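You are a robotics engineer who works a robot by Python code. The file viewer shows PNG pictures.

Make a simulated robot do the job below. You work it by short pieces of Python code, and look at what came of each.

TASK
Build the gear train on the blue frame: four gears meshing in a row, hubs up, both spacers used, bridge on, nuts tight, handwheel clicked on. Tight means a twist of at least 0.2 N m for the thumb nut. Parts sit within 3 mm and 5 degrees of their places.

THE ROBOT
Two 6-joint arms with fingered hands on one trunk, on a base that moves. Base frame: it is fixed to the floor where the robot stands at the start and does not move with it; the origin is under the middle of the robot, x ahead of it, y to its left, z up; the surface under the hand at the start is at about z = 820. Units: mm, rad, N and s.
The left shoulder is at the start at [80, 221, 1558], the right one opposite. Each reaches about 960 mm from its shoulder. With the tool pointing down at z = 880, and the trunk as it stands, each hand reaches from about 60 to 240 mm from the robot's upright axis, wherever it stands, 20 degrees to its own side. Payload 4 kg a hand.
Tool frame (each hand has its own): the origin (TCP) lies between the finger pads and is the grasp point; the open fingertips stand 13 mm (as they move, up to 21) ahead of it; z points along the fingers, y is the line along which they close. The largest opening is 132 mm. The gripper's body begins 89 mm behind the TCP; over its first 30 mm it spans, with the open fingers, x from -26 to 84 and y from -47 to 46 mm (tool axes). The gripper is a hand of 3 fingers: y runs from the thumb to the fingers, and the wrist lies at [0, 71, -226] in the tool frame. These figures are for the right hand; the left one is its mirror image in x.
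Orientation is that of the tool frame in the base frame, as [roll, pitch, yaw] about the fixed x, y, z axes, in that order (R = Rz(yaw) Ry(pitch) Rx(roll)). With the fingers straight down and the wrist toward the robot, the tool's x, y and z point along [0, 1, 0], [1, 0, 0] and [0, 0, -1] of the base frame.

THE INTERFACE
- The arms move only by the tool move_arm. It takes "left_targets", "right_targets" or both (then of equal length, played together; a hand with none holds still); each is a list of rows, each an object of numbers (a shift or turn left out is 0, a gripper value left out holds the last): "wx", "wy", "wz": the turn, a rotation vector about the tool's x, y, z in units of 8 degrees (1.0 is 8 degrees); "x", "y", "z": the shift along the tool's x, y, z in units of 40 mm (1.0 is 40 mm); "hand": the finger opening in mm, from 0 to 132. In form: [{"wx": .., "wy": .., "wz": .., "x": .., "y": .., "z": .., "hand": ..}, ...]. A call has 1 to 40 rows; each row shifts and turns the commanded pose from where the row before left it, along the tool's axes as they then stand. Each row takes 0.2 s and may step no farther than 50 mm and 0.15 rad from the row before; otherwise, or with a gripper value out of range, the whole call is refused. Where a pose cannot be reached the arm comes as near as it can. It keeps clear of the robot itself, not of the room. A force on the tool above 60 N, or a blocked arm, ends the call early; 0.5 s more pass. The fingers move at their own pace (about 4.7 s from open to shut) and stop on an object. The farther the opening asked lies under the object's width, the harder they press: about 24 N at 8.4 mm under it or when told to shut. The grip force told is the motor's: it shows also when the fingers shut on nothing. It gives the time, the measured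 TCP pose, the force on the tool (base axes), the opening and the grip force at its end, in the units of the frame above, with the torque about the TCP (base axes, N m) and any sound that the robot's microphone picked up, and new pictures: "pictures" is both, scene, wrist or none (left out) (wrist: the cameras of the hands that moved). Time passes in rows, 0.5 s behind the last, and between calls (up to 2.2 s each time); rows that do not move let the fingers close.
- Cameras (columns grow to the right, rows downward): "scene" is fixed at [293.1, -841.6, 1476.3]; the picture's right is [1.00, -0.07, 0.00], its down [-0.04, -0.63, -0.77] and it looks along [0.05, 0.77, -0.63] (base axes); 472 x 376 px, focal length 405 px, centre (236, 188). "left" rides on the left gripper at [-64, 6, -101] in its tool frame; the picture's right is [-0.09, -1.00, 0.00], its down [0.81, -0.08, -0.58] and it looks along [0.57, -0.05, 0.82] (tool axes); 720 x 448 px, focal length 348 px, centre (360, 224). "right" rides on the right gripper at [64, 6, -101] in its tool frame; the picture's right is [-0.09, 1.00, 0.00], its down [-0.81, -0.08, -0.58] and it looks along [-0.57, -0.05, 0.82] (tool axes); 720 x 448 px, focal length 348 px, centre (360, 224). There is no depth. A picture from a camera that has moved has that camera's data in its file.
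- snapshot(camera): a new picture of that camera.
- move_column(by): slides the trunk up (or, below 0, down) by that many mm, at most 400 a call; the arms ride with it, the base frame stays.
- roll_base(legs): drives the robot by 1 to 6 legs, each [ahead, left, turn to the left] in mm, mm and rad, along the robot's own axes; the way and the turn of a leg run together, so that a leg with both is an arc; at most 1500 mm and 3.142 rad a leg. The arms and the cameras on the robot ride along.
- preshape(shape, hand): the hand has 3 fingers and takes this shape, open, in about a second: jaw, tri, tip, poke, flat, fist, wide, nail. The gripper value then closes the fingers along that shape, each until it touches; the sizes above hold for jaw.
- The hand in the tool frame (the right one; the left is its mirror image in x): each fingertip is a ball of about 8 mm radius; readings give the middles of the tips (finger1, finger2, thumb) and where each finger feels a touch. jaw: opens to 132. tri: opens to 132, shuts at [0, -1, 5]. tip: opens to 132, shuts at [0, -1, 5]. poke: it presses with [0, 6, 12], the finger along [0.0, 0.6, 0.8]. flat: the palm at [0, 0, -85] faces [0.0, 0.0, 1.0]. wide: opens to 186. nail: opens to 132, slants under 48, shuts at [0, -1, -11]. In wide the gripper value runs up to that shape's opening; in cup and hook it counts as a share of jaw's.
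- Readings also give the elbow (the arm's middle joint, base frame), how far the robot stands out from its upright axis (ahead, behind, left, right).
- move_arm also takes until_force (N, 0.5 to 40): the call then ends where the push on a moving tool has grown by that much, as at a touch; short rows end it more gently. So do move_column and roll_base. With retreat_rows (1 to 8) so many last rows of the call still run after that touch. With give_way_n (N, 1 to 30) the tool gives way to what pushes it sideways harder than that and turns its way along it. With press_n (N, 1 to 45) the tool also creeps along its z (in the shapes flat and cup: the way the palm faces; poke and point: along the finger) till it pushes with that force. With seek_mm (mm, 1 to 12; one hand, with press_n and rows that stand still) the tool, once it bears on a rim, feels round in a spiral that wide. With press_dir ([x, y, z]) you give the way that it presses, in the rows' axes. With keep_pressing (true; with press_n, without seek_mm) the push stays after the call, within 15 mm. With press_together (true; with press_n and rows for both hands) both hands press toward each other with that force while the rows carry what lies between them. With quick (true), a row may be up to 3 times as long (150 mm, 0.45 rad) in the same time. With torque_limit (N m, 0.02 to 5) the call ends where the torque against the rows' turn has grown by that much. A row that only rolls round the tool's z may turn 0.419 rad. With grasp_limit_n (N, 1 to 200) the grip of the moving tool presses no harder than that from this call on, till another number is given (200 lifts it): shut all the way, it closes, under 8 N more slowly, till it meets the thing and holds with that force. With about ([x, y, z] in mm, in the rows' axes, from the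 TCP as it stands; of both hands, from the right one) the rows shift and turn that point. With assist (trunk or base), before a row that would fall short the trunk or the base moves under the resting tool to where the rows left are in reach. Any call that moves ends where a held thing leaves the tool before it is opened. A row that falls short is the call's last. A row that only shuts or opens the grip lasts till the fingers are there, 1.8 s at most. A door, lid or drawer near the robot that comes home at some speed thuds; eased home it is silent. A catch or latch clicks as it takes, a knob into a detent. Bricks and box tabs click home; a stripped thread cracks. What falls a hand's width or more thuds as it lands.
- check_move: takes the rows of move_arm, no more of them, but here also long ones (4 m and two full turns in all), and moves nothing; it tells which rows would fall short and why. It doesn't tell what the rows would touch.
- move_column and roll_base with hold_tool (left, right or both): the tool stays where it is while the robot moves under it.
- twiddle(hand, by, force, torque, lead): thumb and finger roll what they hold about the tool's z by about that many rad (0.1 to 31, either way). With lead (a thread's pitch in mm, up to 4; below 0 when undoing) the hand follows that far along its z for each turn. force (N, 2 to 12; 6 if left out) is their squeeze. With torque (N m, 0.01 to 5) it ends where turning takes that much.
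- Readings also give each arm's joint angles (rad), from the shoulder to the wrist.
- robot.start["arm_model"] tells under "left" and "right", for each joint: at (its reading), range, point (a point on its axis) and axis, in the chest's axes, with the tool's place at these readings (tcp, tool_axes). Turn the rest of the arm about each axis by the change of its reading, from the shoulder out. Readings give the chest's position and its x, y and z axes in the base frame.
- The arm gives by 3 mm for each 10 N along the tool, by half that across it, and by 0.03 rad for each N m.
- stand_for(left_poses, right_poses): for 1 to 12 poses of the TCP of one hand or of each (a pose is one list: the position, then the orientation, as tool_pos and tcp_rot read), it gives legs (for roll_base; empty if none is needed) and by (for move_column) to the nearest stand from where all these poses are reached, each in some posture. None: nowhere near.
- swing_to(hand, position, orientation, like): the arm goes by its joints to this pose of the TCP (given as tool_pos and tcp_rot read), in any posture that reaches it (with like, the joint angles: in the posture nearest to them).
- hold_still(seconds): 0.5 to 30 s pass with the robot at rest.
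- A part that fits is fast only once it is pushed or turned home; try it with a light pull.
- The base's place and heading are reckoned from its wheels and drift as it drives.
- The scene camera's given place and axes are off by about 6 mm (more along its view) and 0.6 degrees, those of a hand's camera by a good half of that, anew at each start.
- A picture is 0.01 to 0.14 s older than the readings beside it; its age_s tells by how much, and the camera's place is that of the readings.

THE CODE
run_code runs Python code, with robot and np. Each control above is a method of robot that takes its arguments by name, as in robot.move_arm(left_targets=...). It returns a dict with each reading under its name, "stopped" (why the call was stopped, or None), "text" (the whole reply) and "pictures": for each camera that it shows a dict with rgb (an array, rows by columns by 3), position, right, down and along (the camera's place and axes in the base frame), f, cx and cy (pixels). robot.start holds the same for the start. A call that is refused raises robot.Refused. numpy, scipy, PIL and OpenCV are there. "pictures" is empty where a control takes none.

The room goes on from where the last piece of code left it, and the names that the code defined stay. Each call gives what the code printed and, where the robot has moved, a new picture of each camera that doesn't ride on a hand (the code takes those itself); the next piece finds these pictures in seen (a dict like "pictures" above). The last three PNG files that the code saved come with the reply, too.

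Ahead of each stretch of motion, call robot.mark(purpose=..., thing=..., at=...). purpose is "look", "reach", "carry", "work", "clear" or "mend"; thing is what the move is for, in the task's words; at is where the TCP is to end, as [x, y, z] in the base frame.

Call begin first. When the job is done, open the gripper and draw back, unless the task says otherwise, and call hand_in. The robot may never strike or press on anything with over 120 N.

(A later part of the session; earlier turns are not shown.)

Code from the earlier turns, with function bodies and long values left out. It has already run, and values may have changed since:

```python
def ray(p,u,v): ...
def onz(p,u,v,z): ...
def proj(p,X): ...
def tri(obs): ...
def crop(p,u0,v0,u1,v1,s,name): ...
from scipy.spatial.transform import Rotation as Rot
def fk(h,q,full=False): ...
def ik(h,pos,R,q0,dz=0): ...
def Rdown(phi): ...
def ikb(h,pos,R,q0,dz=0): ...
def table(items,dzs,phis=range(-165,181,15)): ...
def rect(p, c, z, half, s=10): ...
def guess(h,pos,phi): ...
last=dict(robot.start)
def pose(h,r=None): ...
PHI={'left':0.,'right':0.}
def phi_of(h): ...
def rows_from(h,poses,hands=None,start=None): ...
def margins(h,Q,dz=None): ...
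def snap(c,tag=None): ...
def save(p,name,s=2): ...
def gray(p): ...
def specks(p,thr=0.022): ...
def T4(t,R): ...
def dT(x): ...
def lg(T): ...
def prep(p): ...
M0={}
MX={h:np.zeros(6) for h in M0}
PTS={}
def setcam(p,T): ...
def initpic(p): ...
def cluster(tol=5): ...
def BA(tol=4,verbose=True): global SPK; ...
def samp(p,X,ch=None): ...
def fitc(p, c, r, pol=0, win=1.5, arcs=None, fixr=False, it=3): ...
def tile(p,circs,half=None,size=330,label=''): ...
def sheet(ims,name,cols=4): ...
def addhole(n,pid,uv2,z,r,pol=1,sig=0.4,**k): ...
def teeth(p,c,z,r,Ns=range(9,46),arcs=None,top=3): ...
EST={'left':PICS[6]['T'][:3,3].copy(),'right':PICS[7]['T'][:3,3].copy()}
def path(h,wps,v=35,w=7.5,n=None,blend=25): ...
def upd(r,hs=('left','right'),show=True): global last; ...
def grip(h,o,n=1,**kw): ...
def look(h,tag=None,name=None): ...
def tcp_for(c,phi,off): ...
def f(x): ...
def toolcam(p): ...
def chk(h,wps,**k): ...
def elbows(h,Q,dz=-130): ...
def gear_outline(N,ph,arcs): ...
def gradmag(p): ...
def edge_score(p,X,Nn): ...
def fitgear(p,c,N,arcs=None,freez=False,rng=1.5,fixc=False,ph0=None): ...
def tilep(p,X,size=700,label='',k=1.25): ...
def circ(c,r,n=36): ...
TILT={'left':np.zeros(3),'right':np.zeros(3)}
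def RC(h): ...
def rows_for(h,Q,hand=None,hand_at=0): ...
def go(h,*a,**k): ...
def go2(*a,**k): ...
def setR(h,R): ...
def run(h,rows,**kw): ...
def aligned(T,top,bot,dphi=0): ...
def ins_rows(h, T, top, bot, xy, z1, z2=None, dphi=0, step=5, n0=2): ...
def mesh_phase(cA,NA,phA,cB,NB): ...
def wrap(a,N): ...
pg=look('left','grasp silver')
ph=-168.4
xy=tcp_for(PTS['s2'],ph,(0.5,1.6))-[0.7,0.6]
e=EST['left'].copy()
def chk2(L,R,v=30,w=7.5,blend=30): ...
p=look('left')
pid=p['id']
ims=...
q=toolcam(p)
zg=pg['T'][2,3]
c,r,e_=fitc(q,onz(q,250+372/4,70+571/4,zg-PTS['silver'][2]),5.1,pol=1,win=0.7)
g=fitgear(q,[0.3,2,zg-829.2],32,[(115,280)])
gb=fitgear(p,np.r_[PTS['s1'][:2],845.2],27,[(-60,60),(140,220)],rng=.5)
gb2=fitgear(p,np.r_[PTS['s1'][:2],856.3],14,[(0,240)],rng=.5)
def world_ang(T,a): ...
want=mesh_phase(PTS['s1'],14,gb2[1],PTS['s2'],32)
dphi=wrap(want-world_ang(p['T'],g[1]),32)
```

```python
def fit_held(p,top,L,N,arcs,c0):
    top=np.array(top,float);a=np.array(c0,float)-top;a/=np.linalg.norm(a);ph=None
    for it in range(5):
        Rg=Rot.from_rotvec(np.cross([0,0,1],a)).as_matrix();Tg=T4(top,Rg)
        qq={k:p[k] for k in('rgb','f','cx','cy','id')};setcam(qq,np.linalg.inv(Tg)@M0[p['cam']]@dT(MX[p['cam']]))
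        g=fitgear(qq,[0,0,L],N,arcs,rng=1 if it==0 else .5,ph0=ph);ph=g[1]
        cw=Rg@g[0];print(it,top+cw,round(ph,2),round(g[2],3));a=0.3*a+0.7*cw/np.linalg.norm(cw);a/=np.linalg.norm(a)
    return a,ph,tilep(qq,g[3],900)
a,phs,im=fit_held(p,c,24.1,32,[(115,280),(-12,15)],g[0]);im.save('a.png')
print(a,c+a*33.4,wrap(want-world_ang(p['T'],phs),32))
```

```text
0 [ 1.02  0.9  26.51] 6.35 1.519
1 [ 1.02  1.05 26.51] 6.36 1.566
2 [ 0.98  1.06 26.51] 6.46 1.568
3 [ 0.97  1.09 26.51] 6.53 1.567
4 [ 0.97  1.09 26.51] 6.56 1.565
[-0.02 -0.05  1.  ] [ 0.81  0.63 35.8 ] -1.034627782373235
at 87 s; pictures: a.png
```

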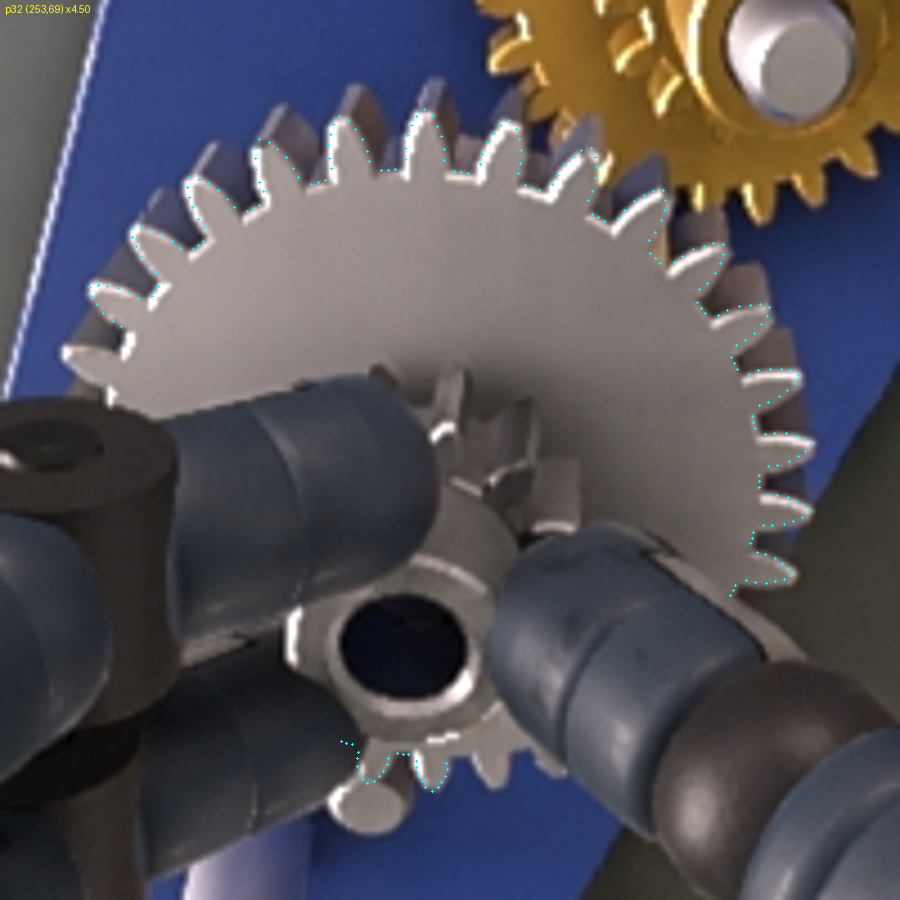

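```python
rows=ins_rows('left',p['T'],(1.41,2.25,2.45),(0.9,0.6,35.8),PTS['s2'],894,846.6,dphi=-1.1,step=5)
run('left',rows,until_force=6)
p=look('left');crop(p,250,60,500,310,4,'a.png')
```

```text
left t 89.6 pos [ 313.8 -190.5  882.9] est [ 312.68 -190.82  882.73] phi -169.7 tilt [-2.2  -1.22] F [1.6, -0.6, -2.5] T [-0.03, -0.02, -0.03] open 6.8 grip 14.0 tips [[-11.9, 8.0, 4.0], [11.9, 11.7, 5.4], [-0.3, -13.2, 3.8]]
{'left_touch': [[-5.9, 6.5, 4.1], [8.0, 8.5, 6.4], [1.3, -7.4, 4.0]]}
pic 33 left [ 314.08 -190.69  882.72]
at 90 s; pictures: scene, left.png, a.png
```

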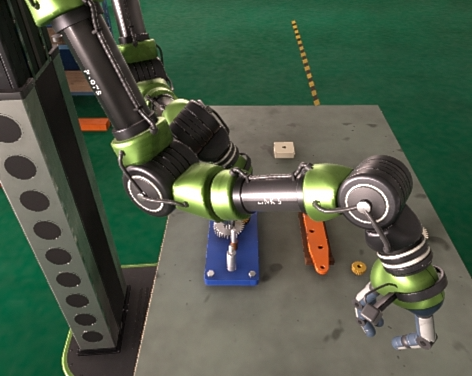

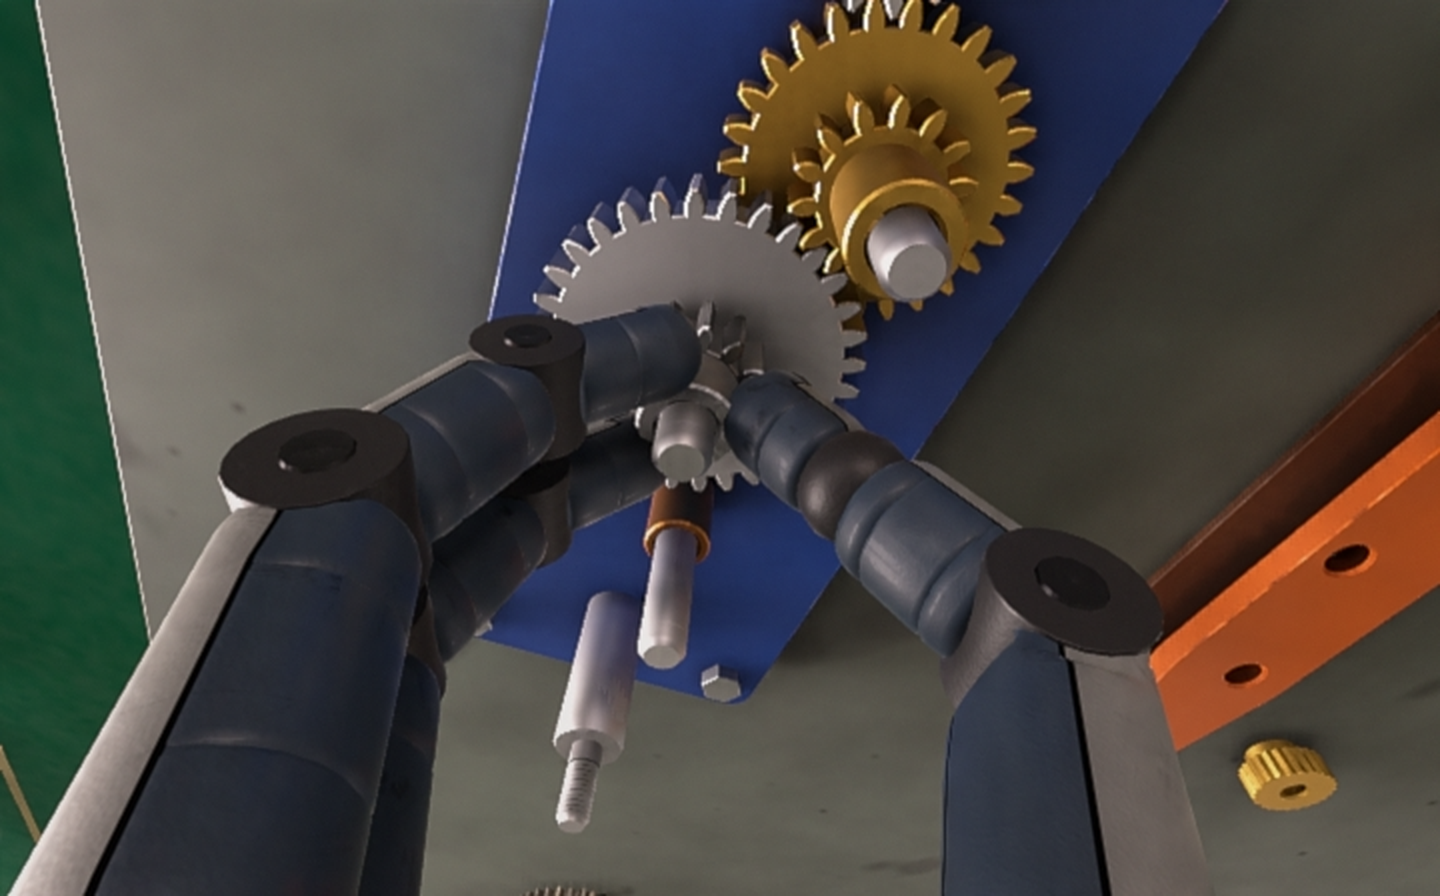

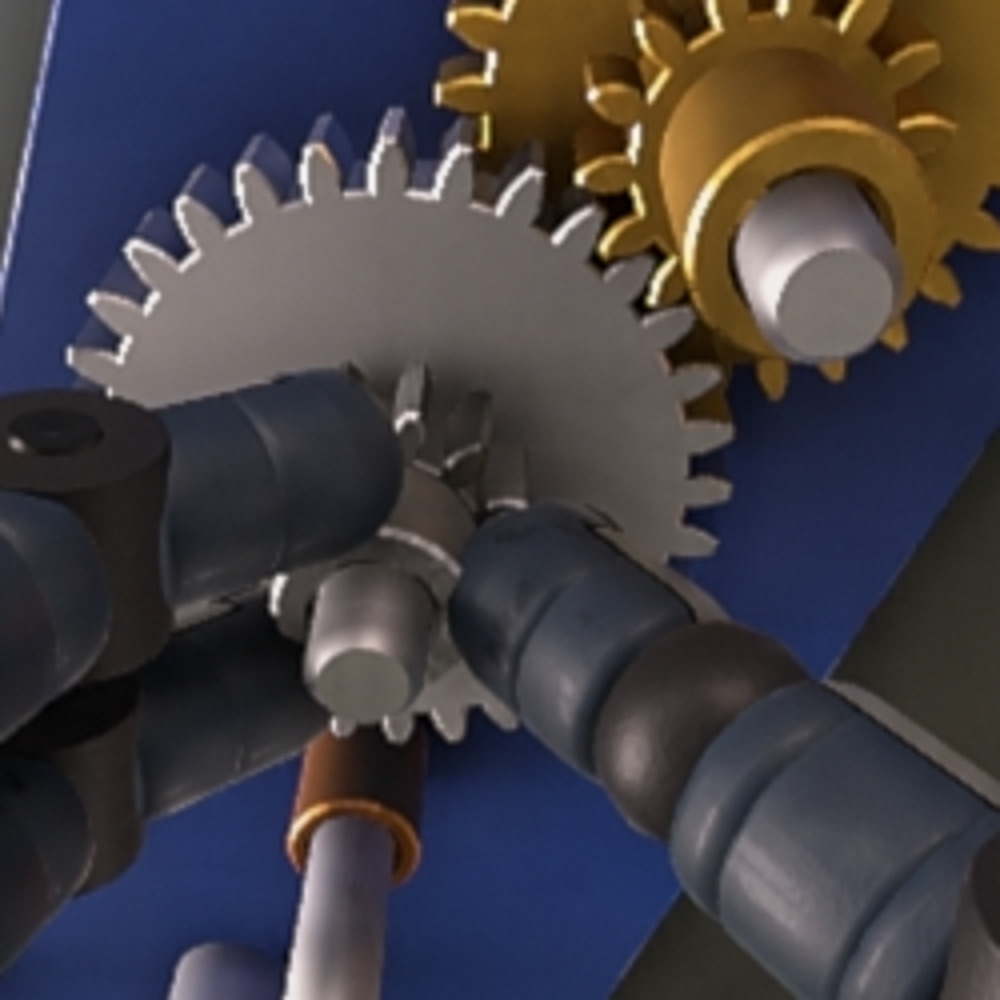

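```python
robot.mark(purpose='clear',thing='silver gear',at=[385,30,985])
grip('left',24)
p=look('left','silver placed',name='b.png');pid=p['id'];pb=p
ims=[addhole('s1',pid,None,891,3.8,pol=0,win=.6,fixr=True),addhole('s2',pid,None,891,3.8,pol=0,win=.6,fixr=True),addhole('s3',pid,None,891,3.8,pol=0,win=.8,fixr=True),addhole('b4',pid,None,839,5.1),addhole('b5',pid,None,839,5.1)]
xy=tcp_for(PTS['white'],150,(-0.7,2.3))
robot.mark(purpose='reach',thing='white gear (right hand), while the left hand draws back',at=[*map(float,xy),845])
go2([(*EST['left'][:2],975,-170),(385,30,985,-190)],[(640,-440,945,135),(*xy,915,150),(*xy,864,150)],handR=27,blend=30,v=30)
p=look('right');ims.append(addhole('white',p['id'],None,842,5.1));BA(2.5,False);sheet(ims,'a.png',6)
d=(np.linalg.inv(p['T'])@np.r_[PTS['white'],1])[:3];print(d,PTS['white'],last['chest position'])
pl=look('left')
```

```text
left t 90.8 pos [ 313.6 -190.2  882.7] est [ 312.68 -190.82  882.73] phi -169.7 tilt [-2.2  -1.22] F [0.3, 0.7, -0.2] T [0.01, -0.01, 0.02] open 24.8 grip 0.1 tips [[-11.7, 20.1, 5.3], [12.2, 20.7, 4.7], [-0.3, -21.3, 4.2]]
{'left_mean force': [0.05, -0.39, -0.29], 'right_mean force': [-0.02, -0.15, -0.15]}
pic 34 left [ 313.9  -190.4   882.52]
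s1 34 [ 334.76 -152.22  891.  ] 3.8 0.07
s2 34 [ 312.25 -192.61  891.  ] 3.8 0.08
s3 34 [ 320.13 -242.13  891.  ] 3.8 0.09
b4 34 [ 495.93 -209.13  839.  ] 5.16 0.09
b5 34 [ 503.82 -258.89  839.  ] 5.03 0.18
left t 92.4 pos [ 315.4 -185.7  965.7] est [385.  30. 985.] phi -170.5 tilt [-1.8  -0.88] F [-0.1, 0.4, -0.2] T [-0.02, 0.01, 0.03] open 24.4 grip 0.1 tips [[-11.7, 20.1, 5.3], [11.5, 20.6, 5.1], [-0.3, -21.3, 4.2]]
right t 92.4 pos [ 604.6 -467.8  945.2] est [ 720.04 -220.2   864.  ] phi 133.4 tilt [-0.23 -0.17] F [0.0, -0.2, -1.0] T [0.01, 0.0, -0.02] open 26.8 grip 0.1 tips [[12.2, 21.0, 4.2], [-12.4, 21.1, 5.7], [0.1, -22.5, 4.3]]
{'right hand out of reach, approached as far as the arm can': 'row 5 (row 5: the arm would meet the other arm; short by 12.0 mm and 0.0 rad)'}
pic 35 right [ 604.04 -468.01  944.87]
white 35 [ 718.27 -219.57  842.  ] 4.56 0.16
mounts {'left': array([ 3.89, -2.16,  0.9 , -0.61, -3.15, -0.35]), 'right': array([ 0.69,  0.41, -1.77,  4.2 ,  0.58, -1.7 ])} sd [0.3  0.91 1.24 0.6  0.71 0.65 0.31 0.91 1.25 0.68 0.69 0.69 1.52] table 819.77 n 422 med err 0.11
[-255.09  102.43  102.52] [ 718.42 -218.46  841.9 ] [3.0, -2.4, 1428.2]
pic 36 left [ 315.74 -186.24  965.78]
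at 92 s; pictures: scene, right.png, a.png, left.png
```

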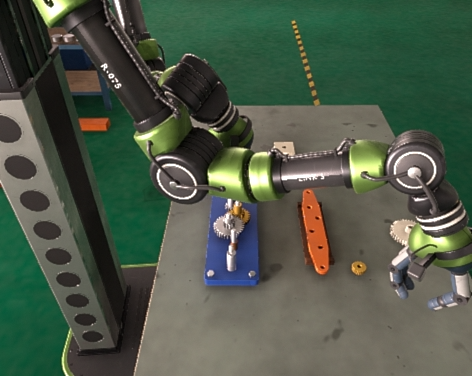

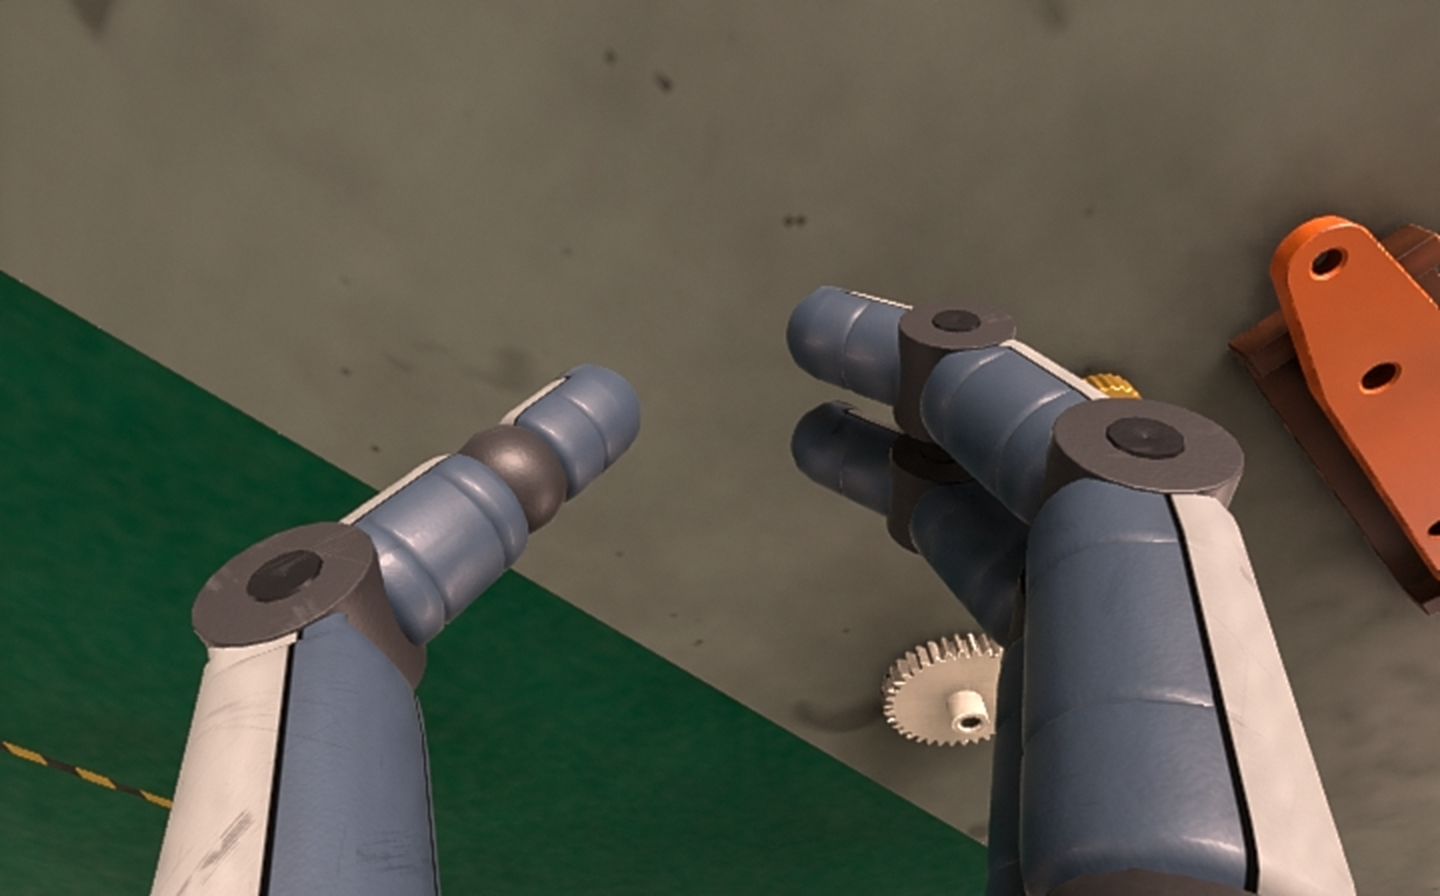

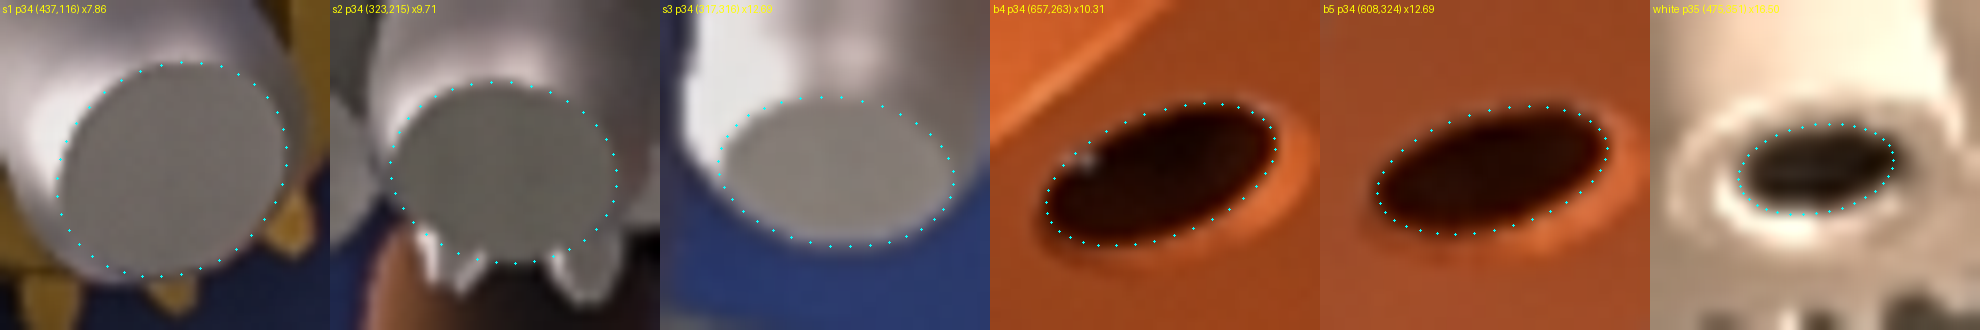

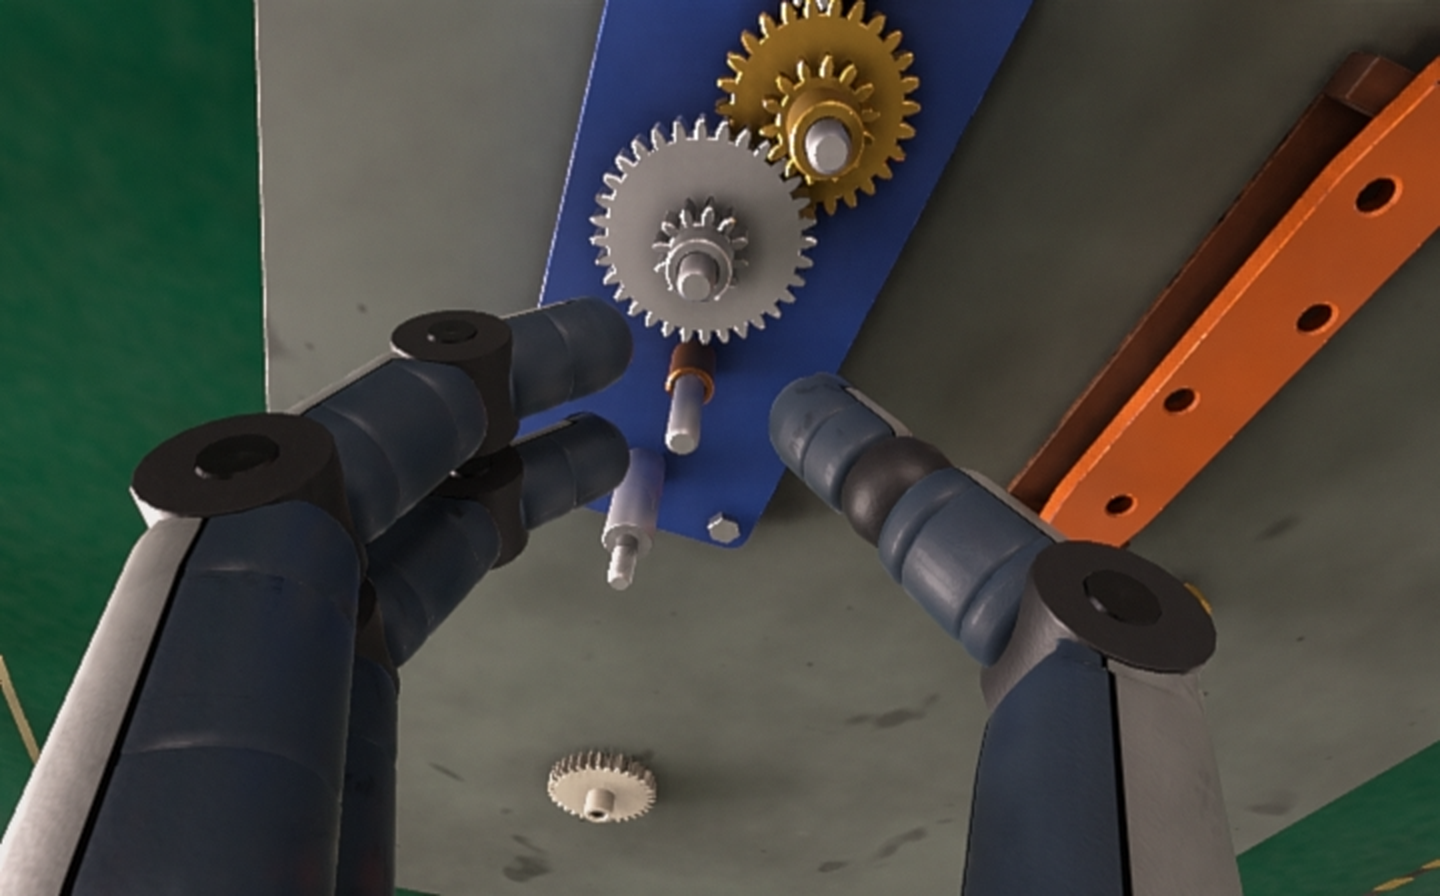

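```python
pid=pl['id']
for n in('s1','s2','s3'):addhole(n,pid,None,891,3.8,pol=0,win=.7,fixr=True)
for n in('b2','b3','b4','b5'):addhole(n,pid,None,839,5.1)
BA(2.5,False)
def sync(p):
    h=p['cam'];EST[h]=p['T'][:3,3].copy();setR(h,p['T'][:3,:3]);print('sync',h,EST[h],PHI[h],np.degrees(TILT[h]))
sync(p);sync(pl);psil=pl
_upd=upd
def upd(r,*a,**k):
    _upd(r,*a,**k)
    if any('out of reach' in x for x in r):raise RuntimeError('fell short')
    return r
QL=path('left',[(385,30,985,-190)],v=32);QR=path('right',[(*xy,915,150),(*xy,862,150)],v=32,blend=30)
a=rows_for('left',QL);b=[{'x':0.}]*5+rows_for('right',QR);a+=[{'x':0.}]*(len(b)-len(a))
print(robot.check_move(left_targets=a,right_targets=b)['text'].split('\n')[0])
robot.mark(purpose='reach',thing='white gear (right hand), while the left hand draws back',at=[*map(float,xy),845])
r=robot.move_arm(left_targets=a,right_targets=b)
for h,Q in(('left',QL),('right',QR)):EST[h]=Q[-1,:3].copy();PHI[h]=Q[-1,3];TILT[h]=np.zeros(3)
upd(r)
p=look('right');addhole('white',p['id'],None,842,5.1).save('a.png');BA(2.5,False)
d=(np.linalg.inv(p['T'])@np.r_[PTS['white'],1])[:3];print(d,PTS['white'],last['chest position'])
pl=look('left')
```

```text
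s1 36 [ 334.51 -152.51  891.  ] 3.8 0.06
s2 36 [ 311.87 -193.25  891.  ] 3.8 0.06
s3 36 [ 319.83 -243.49  891.  ] 3.8 0.07
b2 36 [ 506.97 -129.94  839.  ] 5.18 0.04
b3 36 [ 518.81 -168.82  839.  ] 5.15 0.09
b4 36 [ 496.17 -209.54  839.  ] 5.17 0.09
b5 36 [ 504.1  -259.63  839.  ] 5.03 0.08
mounts {'left': array([ 3.91, -2.19,  0.86, -0.62, -3.21, -0.3 ]), 'right': array([ 0.64,  0.41, -1.82,  4.15,  0.73, -1.78])} sd [0.3  0.91 1.24 0.59 0.68 0.63 0.3  0.91 1.25 0.67 0.68 0.68 1.52] table 819.79 n 436 med err 0.107
sync right [ 603.83 -467.92  945.4 ] 133.40467669605098 [-0.14  0.19  0.  ]
sync left [ 315.84 -185.85  965.32] -170.4725855178551 [-0.99  1.8   0.  ]
every row is in reach
left t 97.1 pos [384.3  32.  985.8] est [385.  30. 985.] phi -189.9 tilt [0.17 0.09] F [-0.1, 0.0, 0.2] T [-0.01, 0.01, 0.03] open 24.4 grip 0.1 tips [[-11.7, 20.1, 5.3], [11.5, 20.6, 5.1], [-0.3, -21.3, 4.2]]
right t 97.1 pos [ 723.7 -219.7  863.4] est [ 720.04 -220.2   862.  ] phi 149.9 tilt [ 0.23 -0.13] F [-0.6, 0.2, 0.4] T [0.02, 0.0, -0.02] open 26.7 grip 0.1 tips [[12.2, 21.0, 4.2], [-12.4, 21.1, 5.7], [0.1, -22.5, 4.3]]
pic 37 right [ 722.99 -219.54  863.  ]
white 37 [ 719.32 -217.82  842.  ] 5.11 0.04
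mounts {'left': array([ 3.95, -2.23,  0.82, -0.71, -3.31, -0.37]), 'right': array([ 0.65,  0.32, -1.85,  3.87,  0.8 , -1.88])} sd [0.29 0.91 1.24 0.58 0.66 0.62 0.29 0.91 1.24 0.64 0.64 0.65 1.51] table 819.83 n 442 med err 0.111
[ 0.64  4.2  20.63] [ 718.53 -218.37  841.99] [3.3, -0.5, 1427.5]
pic 38 left [383.9   31.26 985.26]
at 97 s; pictures: scene, right.png, a.png, left.png
```

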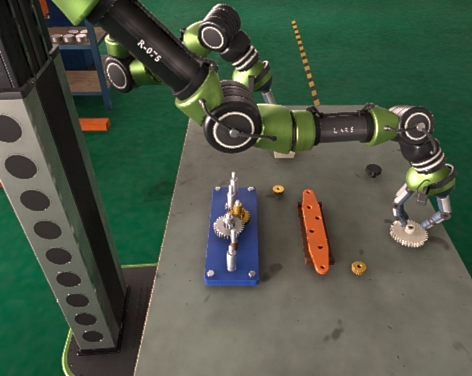

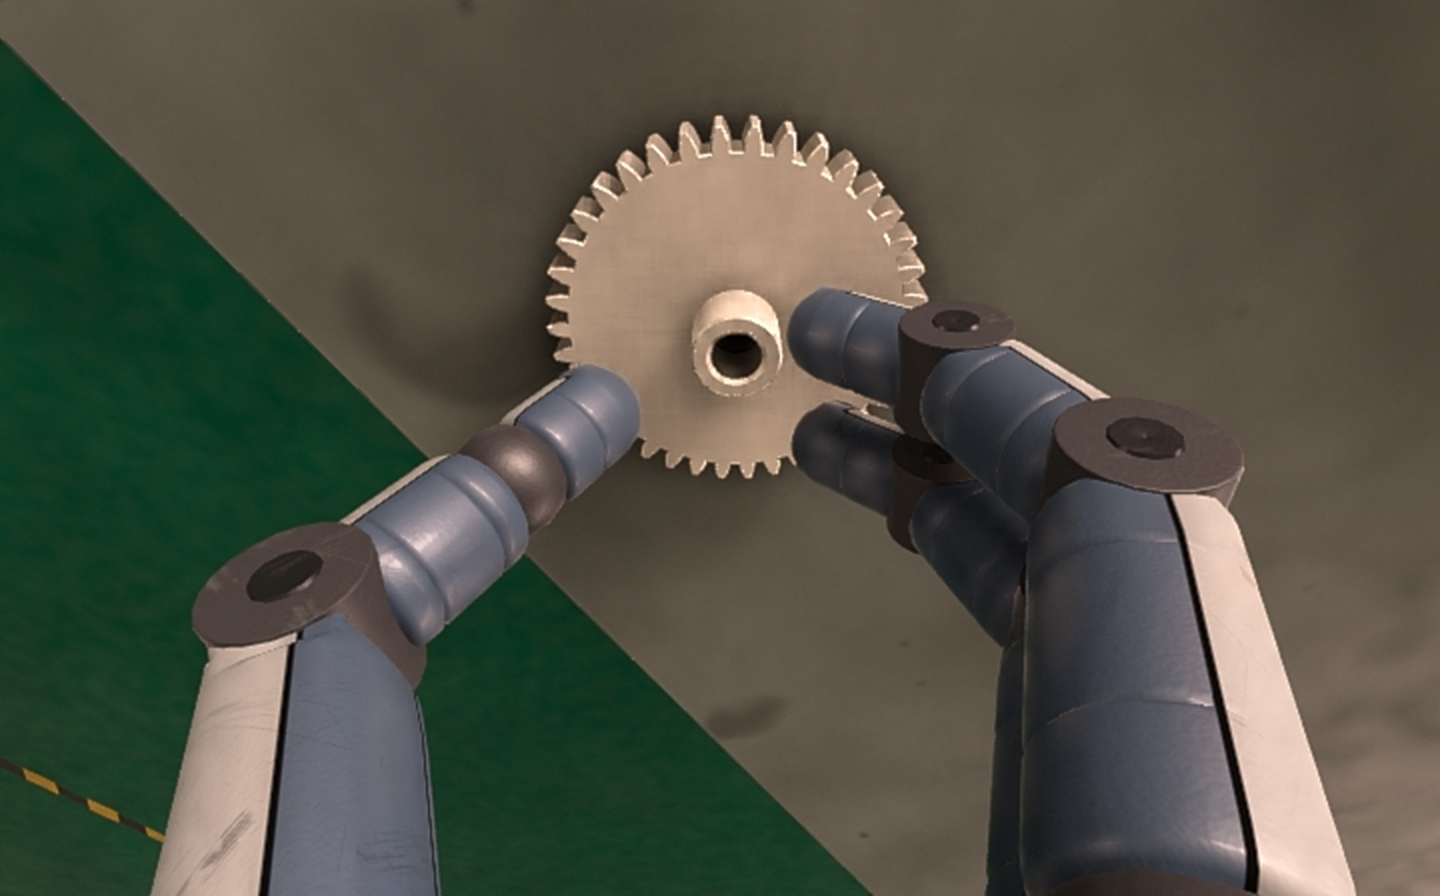

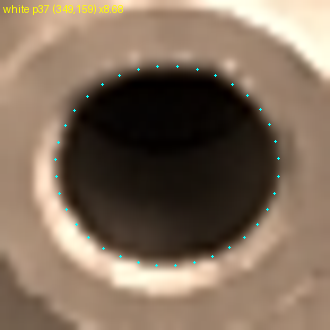

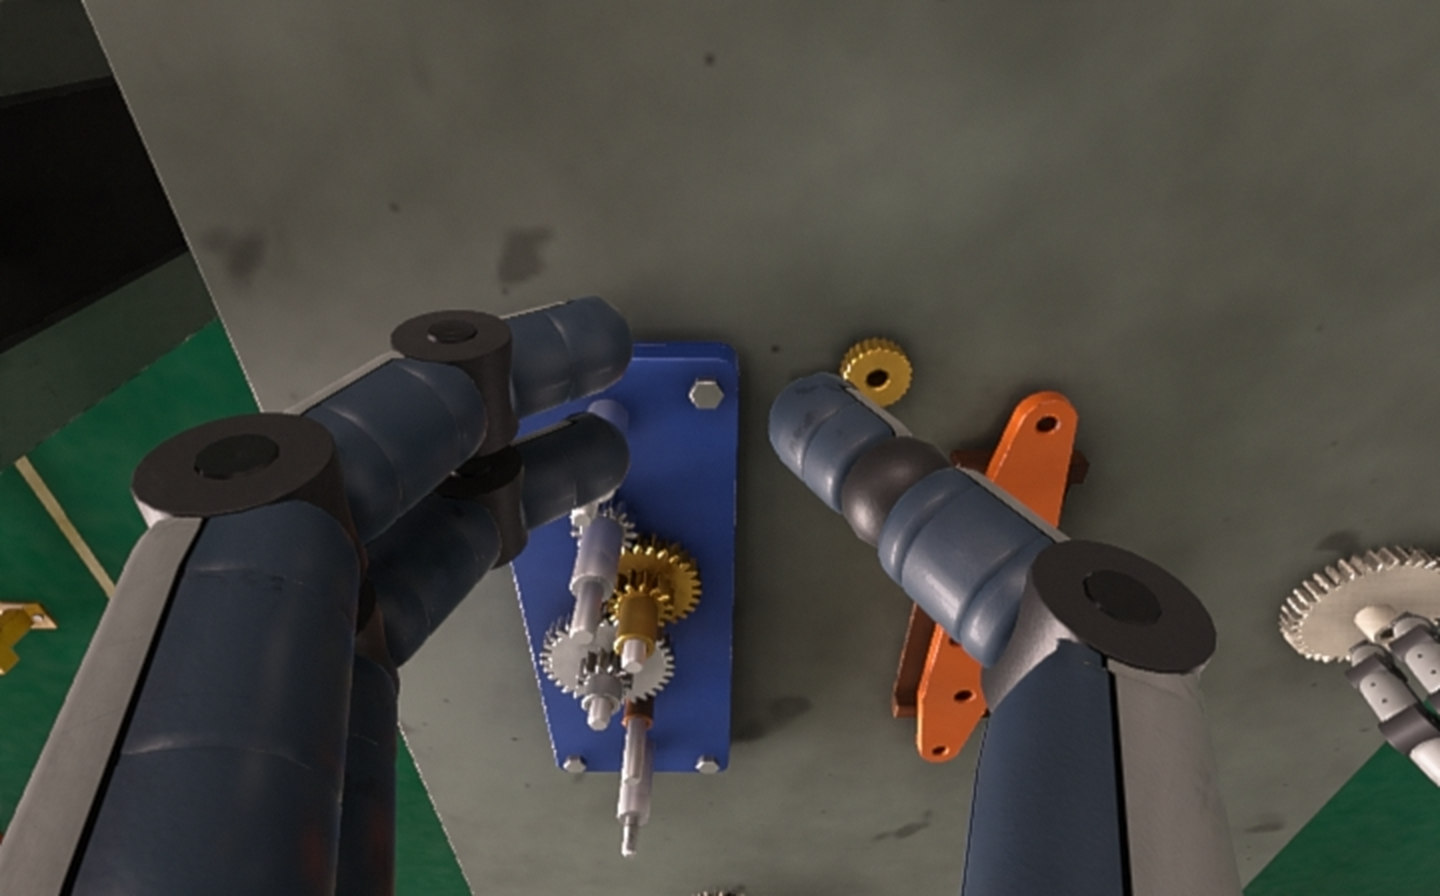

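```python
gs=fitgear(psil,np.r_[PTS['s2'][:2],856.3],32,[(80,400)],rng=.5);gs2=fitgear(psil,np.r_[PTS['s2'][:2],867.5],12,[(-10,215)],rng=.5);print(gs[:3],gs2[:3])
gw=fitgear(p,np.r_[PTS['white'][:2],829.2],38,[(180,345),(40,85)],rng=.5);print(gw[:3])
want=mesh_phase(PTS['s2'],12,gs[1]+0.05,PTS['s3'],38);dphi=wrap(want-gw[1],38);print(want,dphi)
sheet([tilep(psil,np.r_[gs[3],gs2[3]]),tilep(p,gw[3])],'a.png')
e=EST['right']+Rdown(150)@(d-[-0.7,2.3,2.9])
go('right',[(*e,150)],v=12,hand=22)
grip('right',0,n=3,grasp_limit_n=10)
pg=look('right','grasp white');crop(pg,260,60,480,280,4,'b.png')
```

```text
(array([ 311.51, -192.42,  856.3 ]), np.float64(3.7134504616031516), np.float64(1.661772476063277)) (array([ 311.48, -192.4 ,  867.5 ]), np.float64(3.891999925093467), np.float64(1.3613862204688567))
(array([ 718.37, -218.47,  829.2 ]), np.float64(2.9108318400225657), np.float64(1.4522230903964841))
1.1425099319641845 -1.7683219080583812
right t 98.3 pos [ 719.6 -220.7  846.1] est [ 717.72 -220.41  844.27] phi 149.9 tilt [ 0.23 -0.13] F [-0.3, -0.6, 0.9] T [0.0, 0.03, 0.0] open 21.6 grip 0.1 tips [[11.5, 18.2, 5.6], [-11.3, 18.3, 4.9], [-0.4, -20.0, 4.5]]
{'right_touch': [[13.5, 17.5, 14.8], None, None]}
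right t 99.9 pos [ 719.3 -220.8  845.9] est [ 717.72 -220.41  844.27] phi 149.9 tilt [ 0.24 -0.  ] F [0.8, 0.8, 1.1] T [0.09, 0.06, -0.03] open 7.6 grip 10.0 tips [[12.1, 9.0, 4.0], [-12.4, 13.9, 5.8], [0.2, -12.2, 3.7]]
{'left_mean force': [0.0, -0.06, -0.06], 'right_mean force': [0.16, -0.07, 1.35], 'right_touch': [[5.7, 5.9, 4.8], [-8.1, 10.5, 7.9], [-1.2, -6.0, 4.4]]}
pic 39 right [ 718.87 -220.92  845.24]
at 100 s; pictures: scene, a.png, right.png, b.png
```

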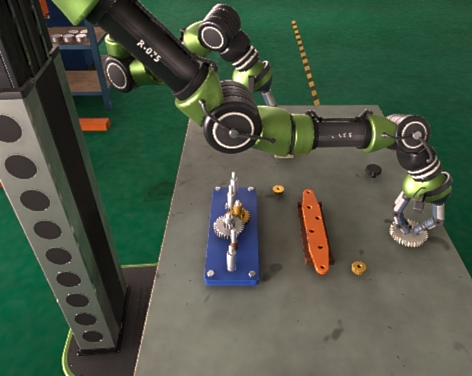

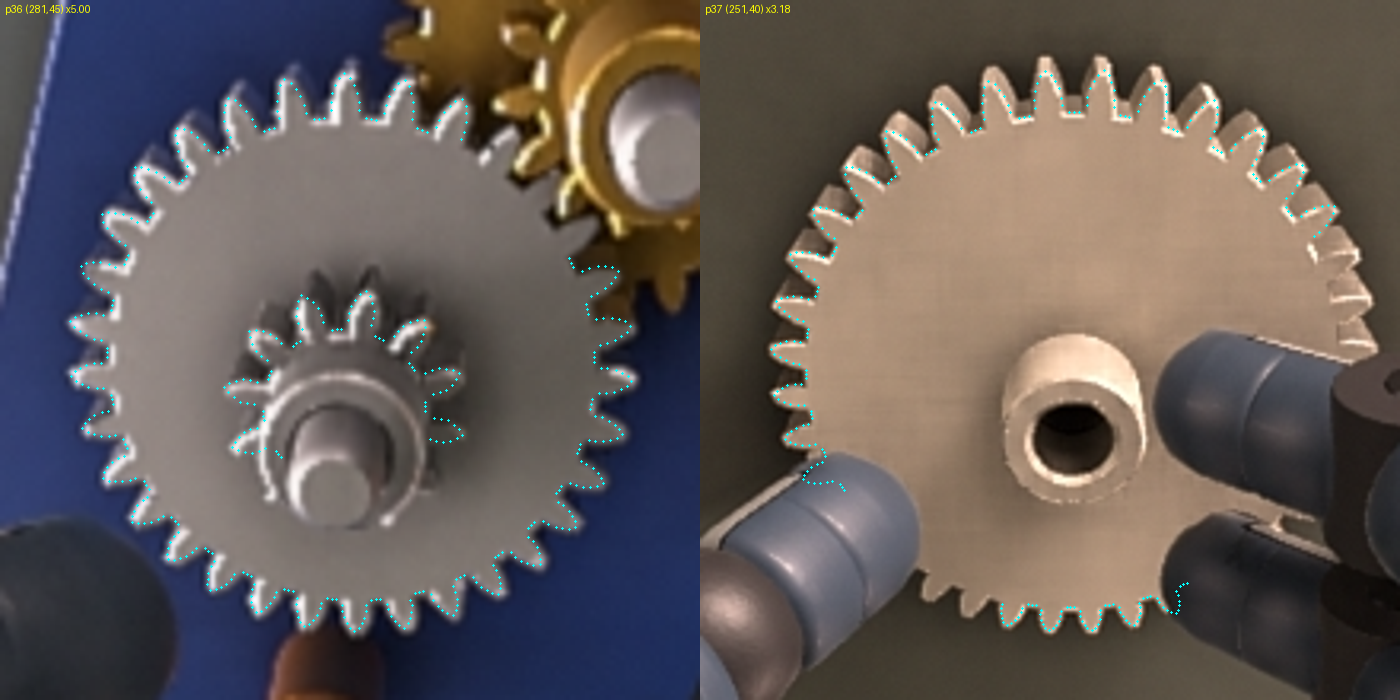

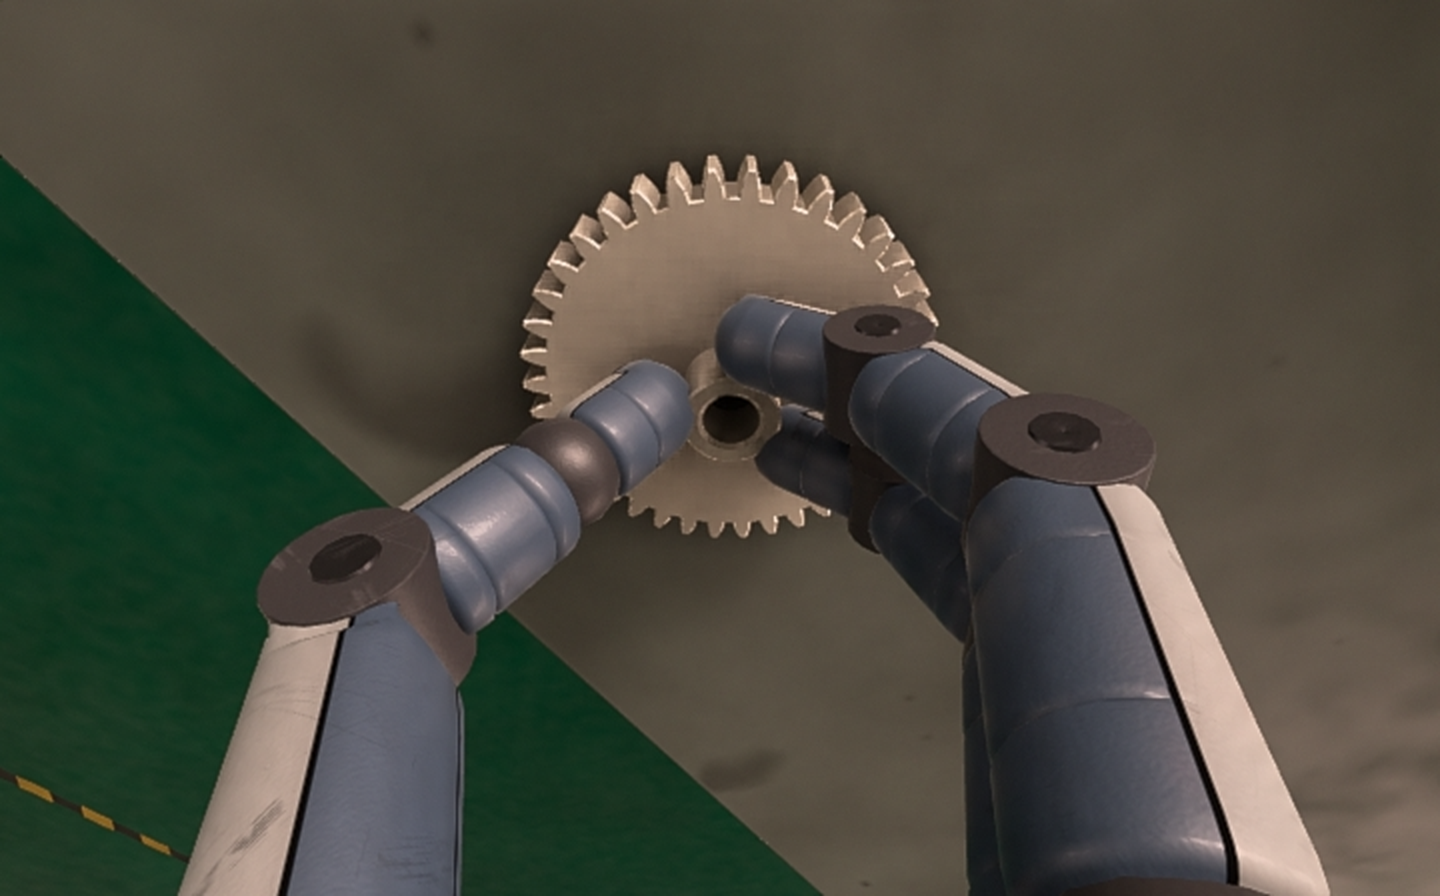

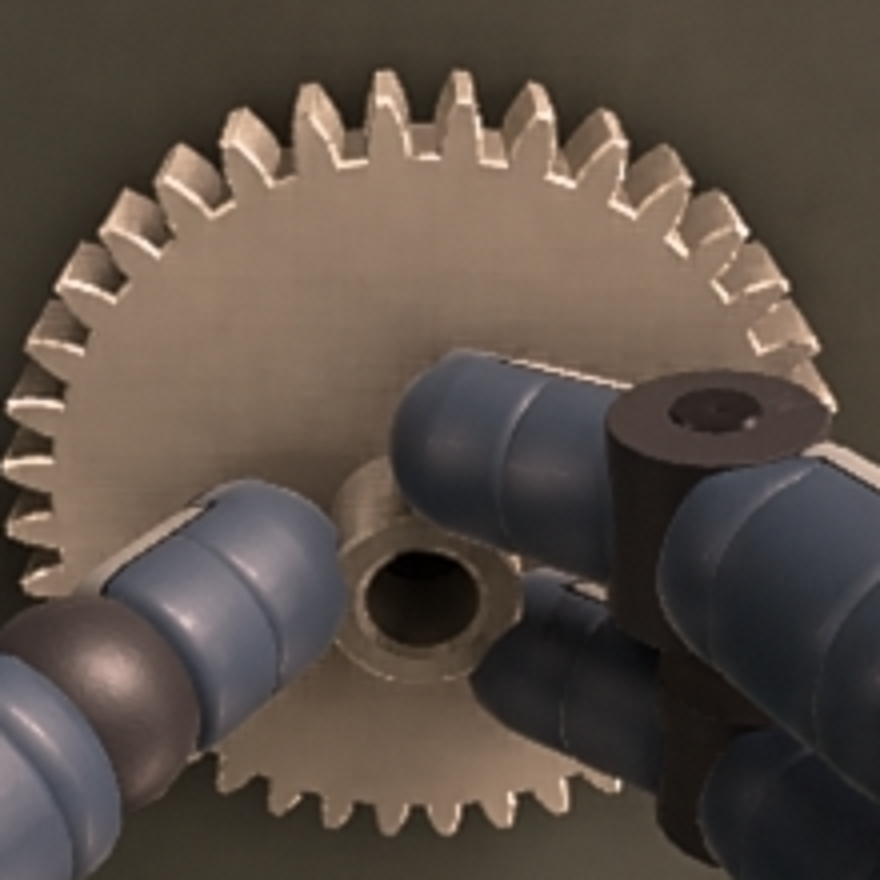

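```python
ph=148.3
xy=tcp_for(PTS['s3'],ph,(-2.5,2.5))-[1,0.5];e=EST['right'].copy()
robot.mark(purpose='carry',thing='white gear',at=[*map(float,xy),884])
go('right',[(*e[:2],905,150),(xy[0]+70,xy[1]+5,938,ph),(*xy,936,ph),(*xy,923,ph)],blend=30,v=32)
p=look('right');crop(p,260,60,480,280,4,'a.png')
```

```text
right t 103.9 pos [ 320.8 -247.   922.8] est [ 319.67 -246.5   923.  ] phi 148.4 tilt [0.11 0.  ] F [0.6, 0.2, -0.7] T [0.04, -0.04, -0.01] open 6.2 grip 9.9 tips [[12.1, 9.0, 4.0], [-12.4, 13.9, 5.8], [0.2, -12.2, 3.7]]
{'right_touch': [[6.0, 6.9, 5.1], [-7.6, 9.4, 5.8], [-1.1, -5.6, 5.2]]}
pic 40 right [ 320.06 -246.6   923.61]
at 104 s; pictures: scene, right.png, a.png
```

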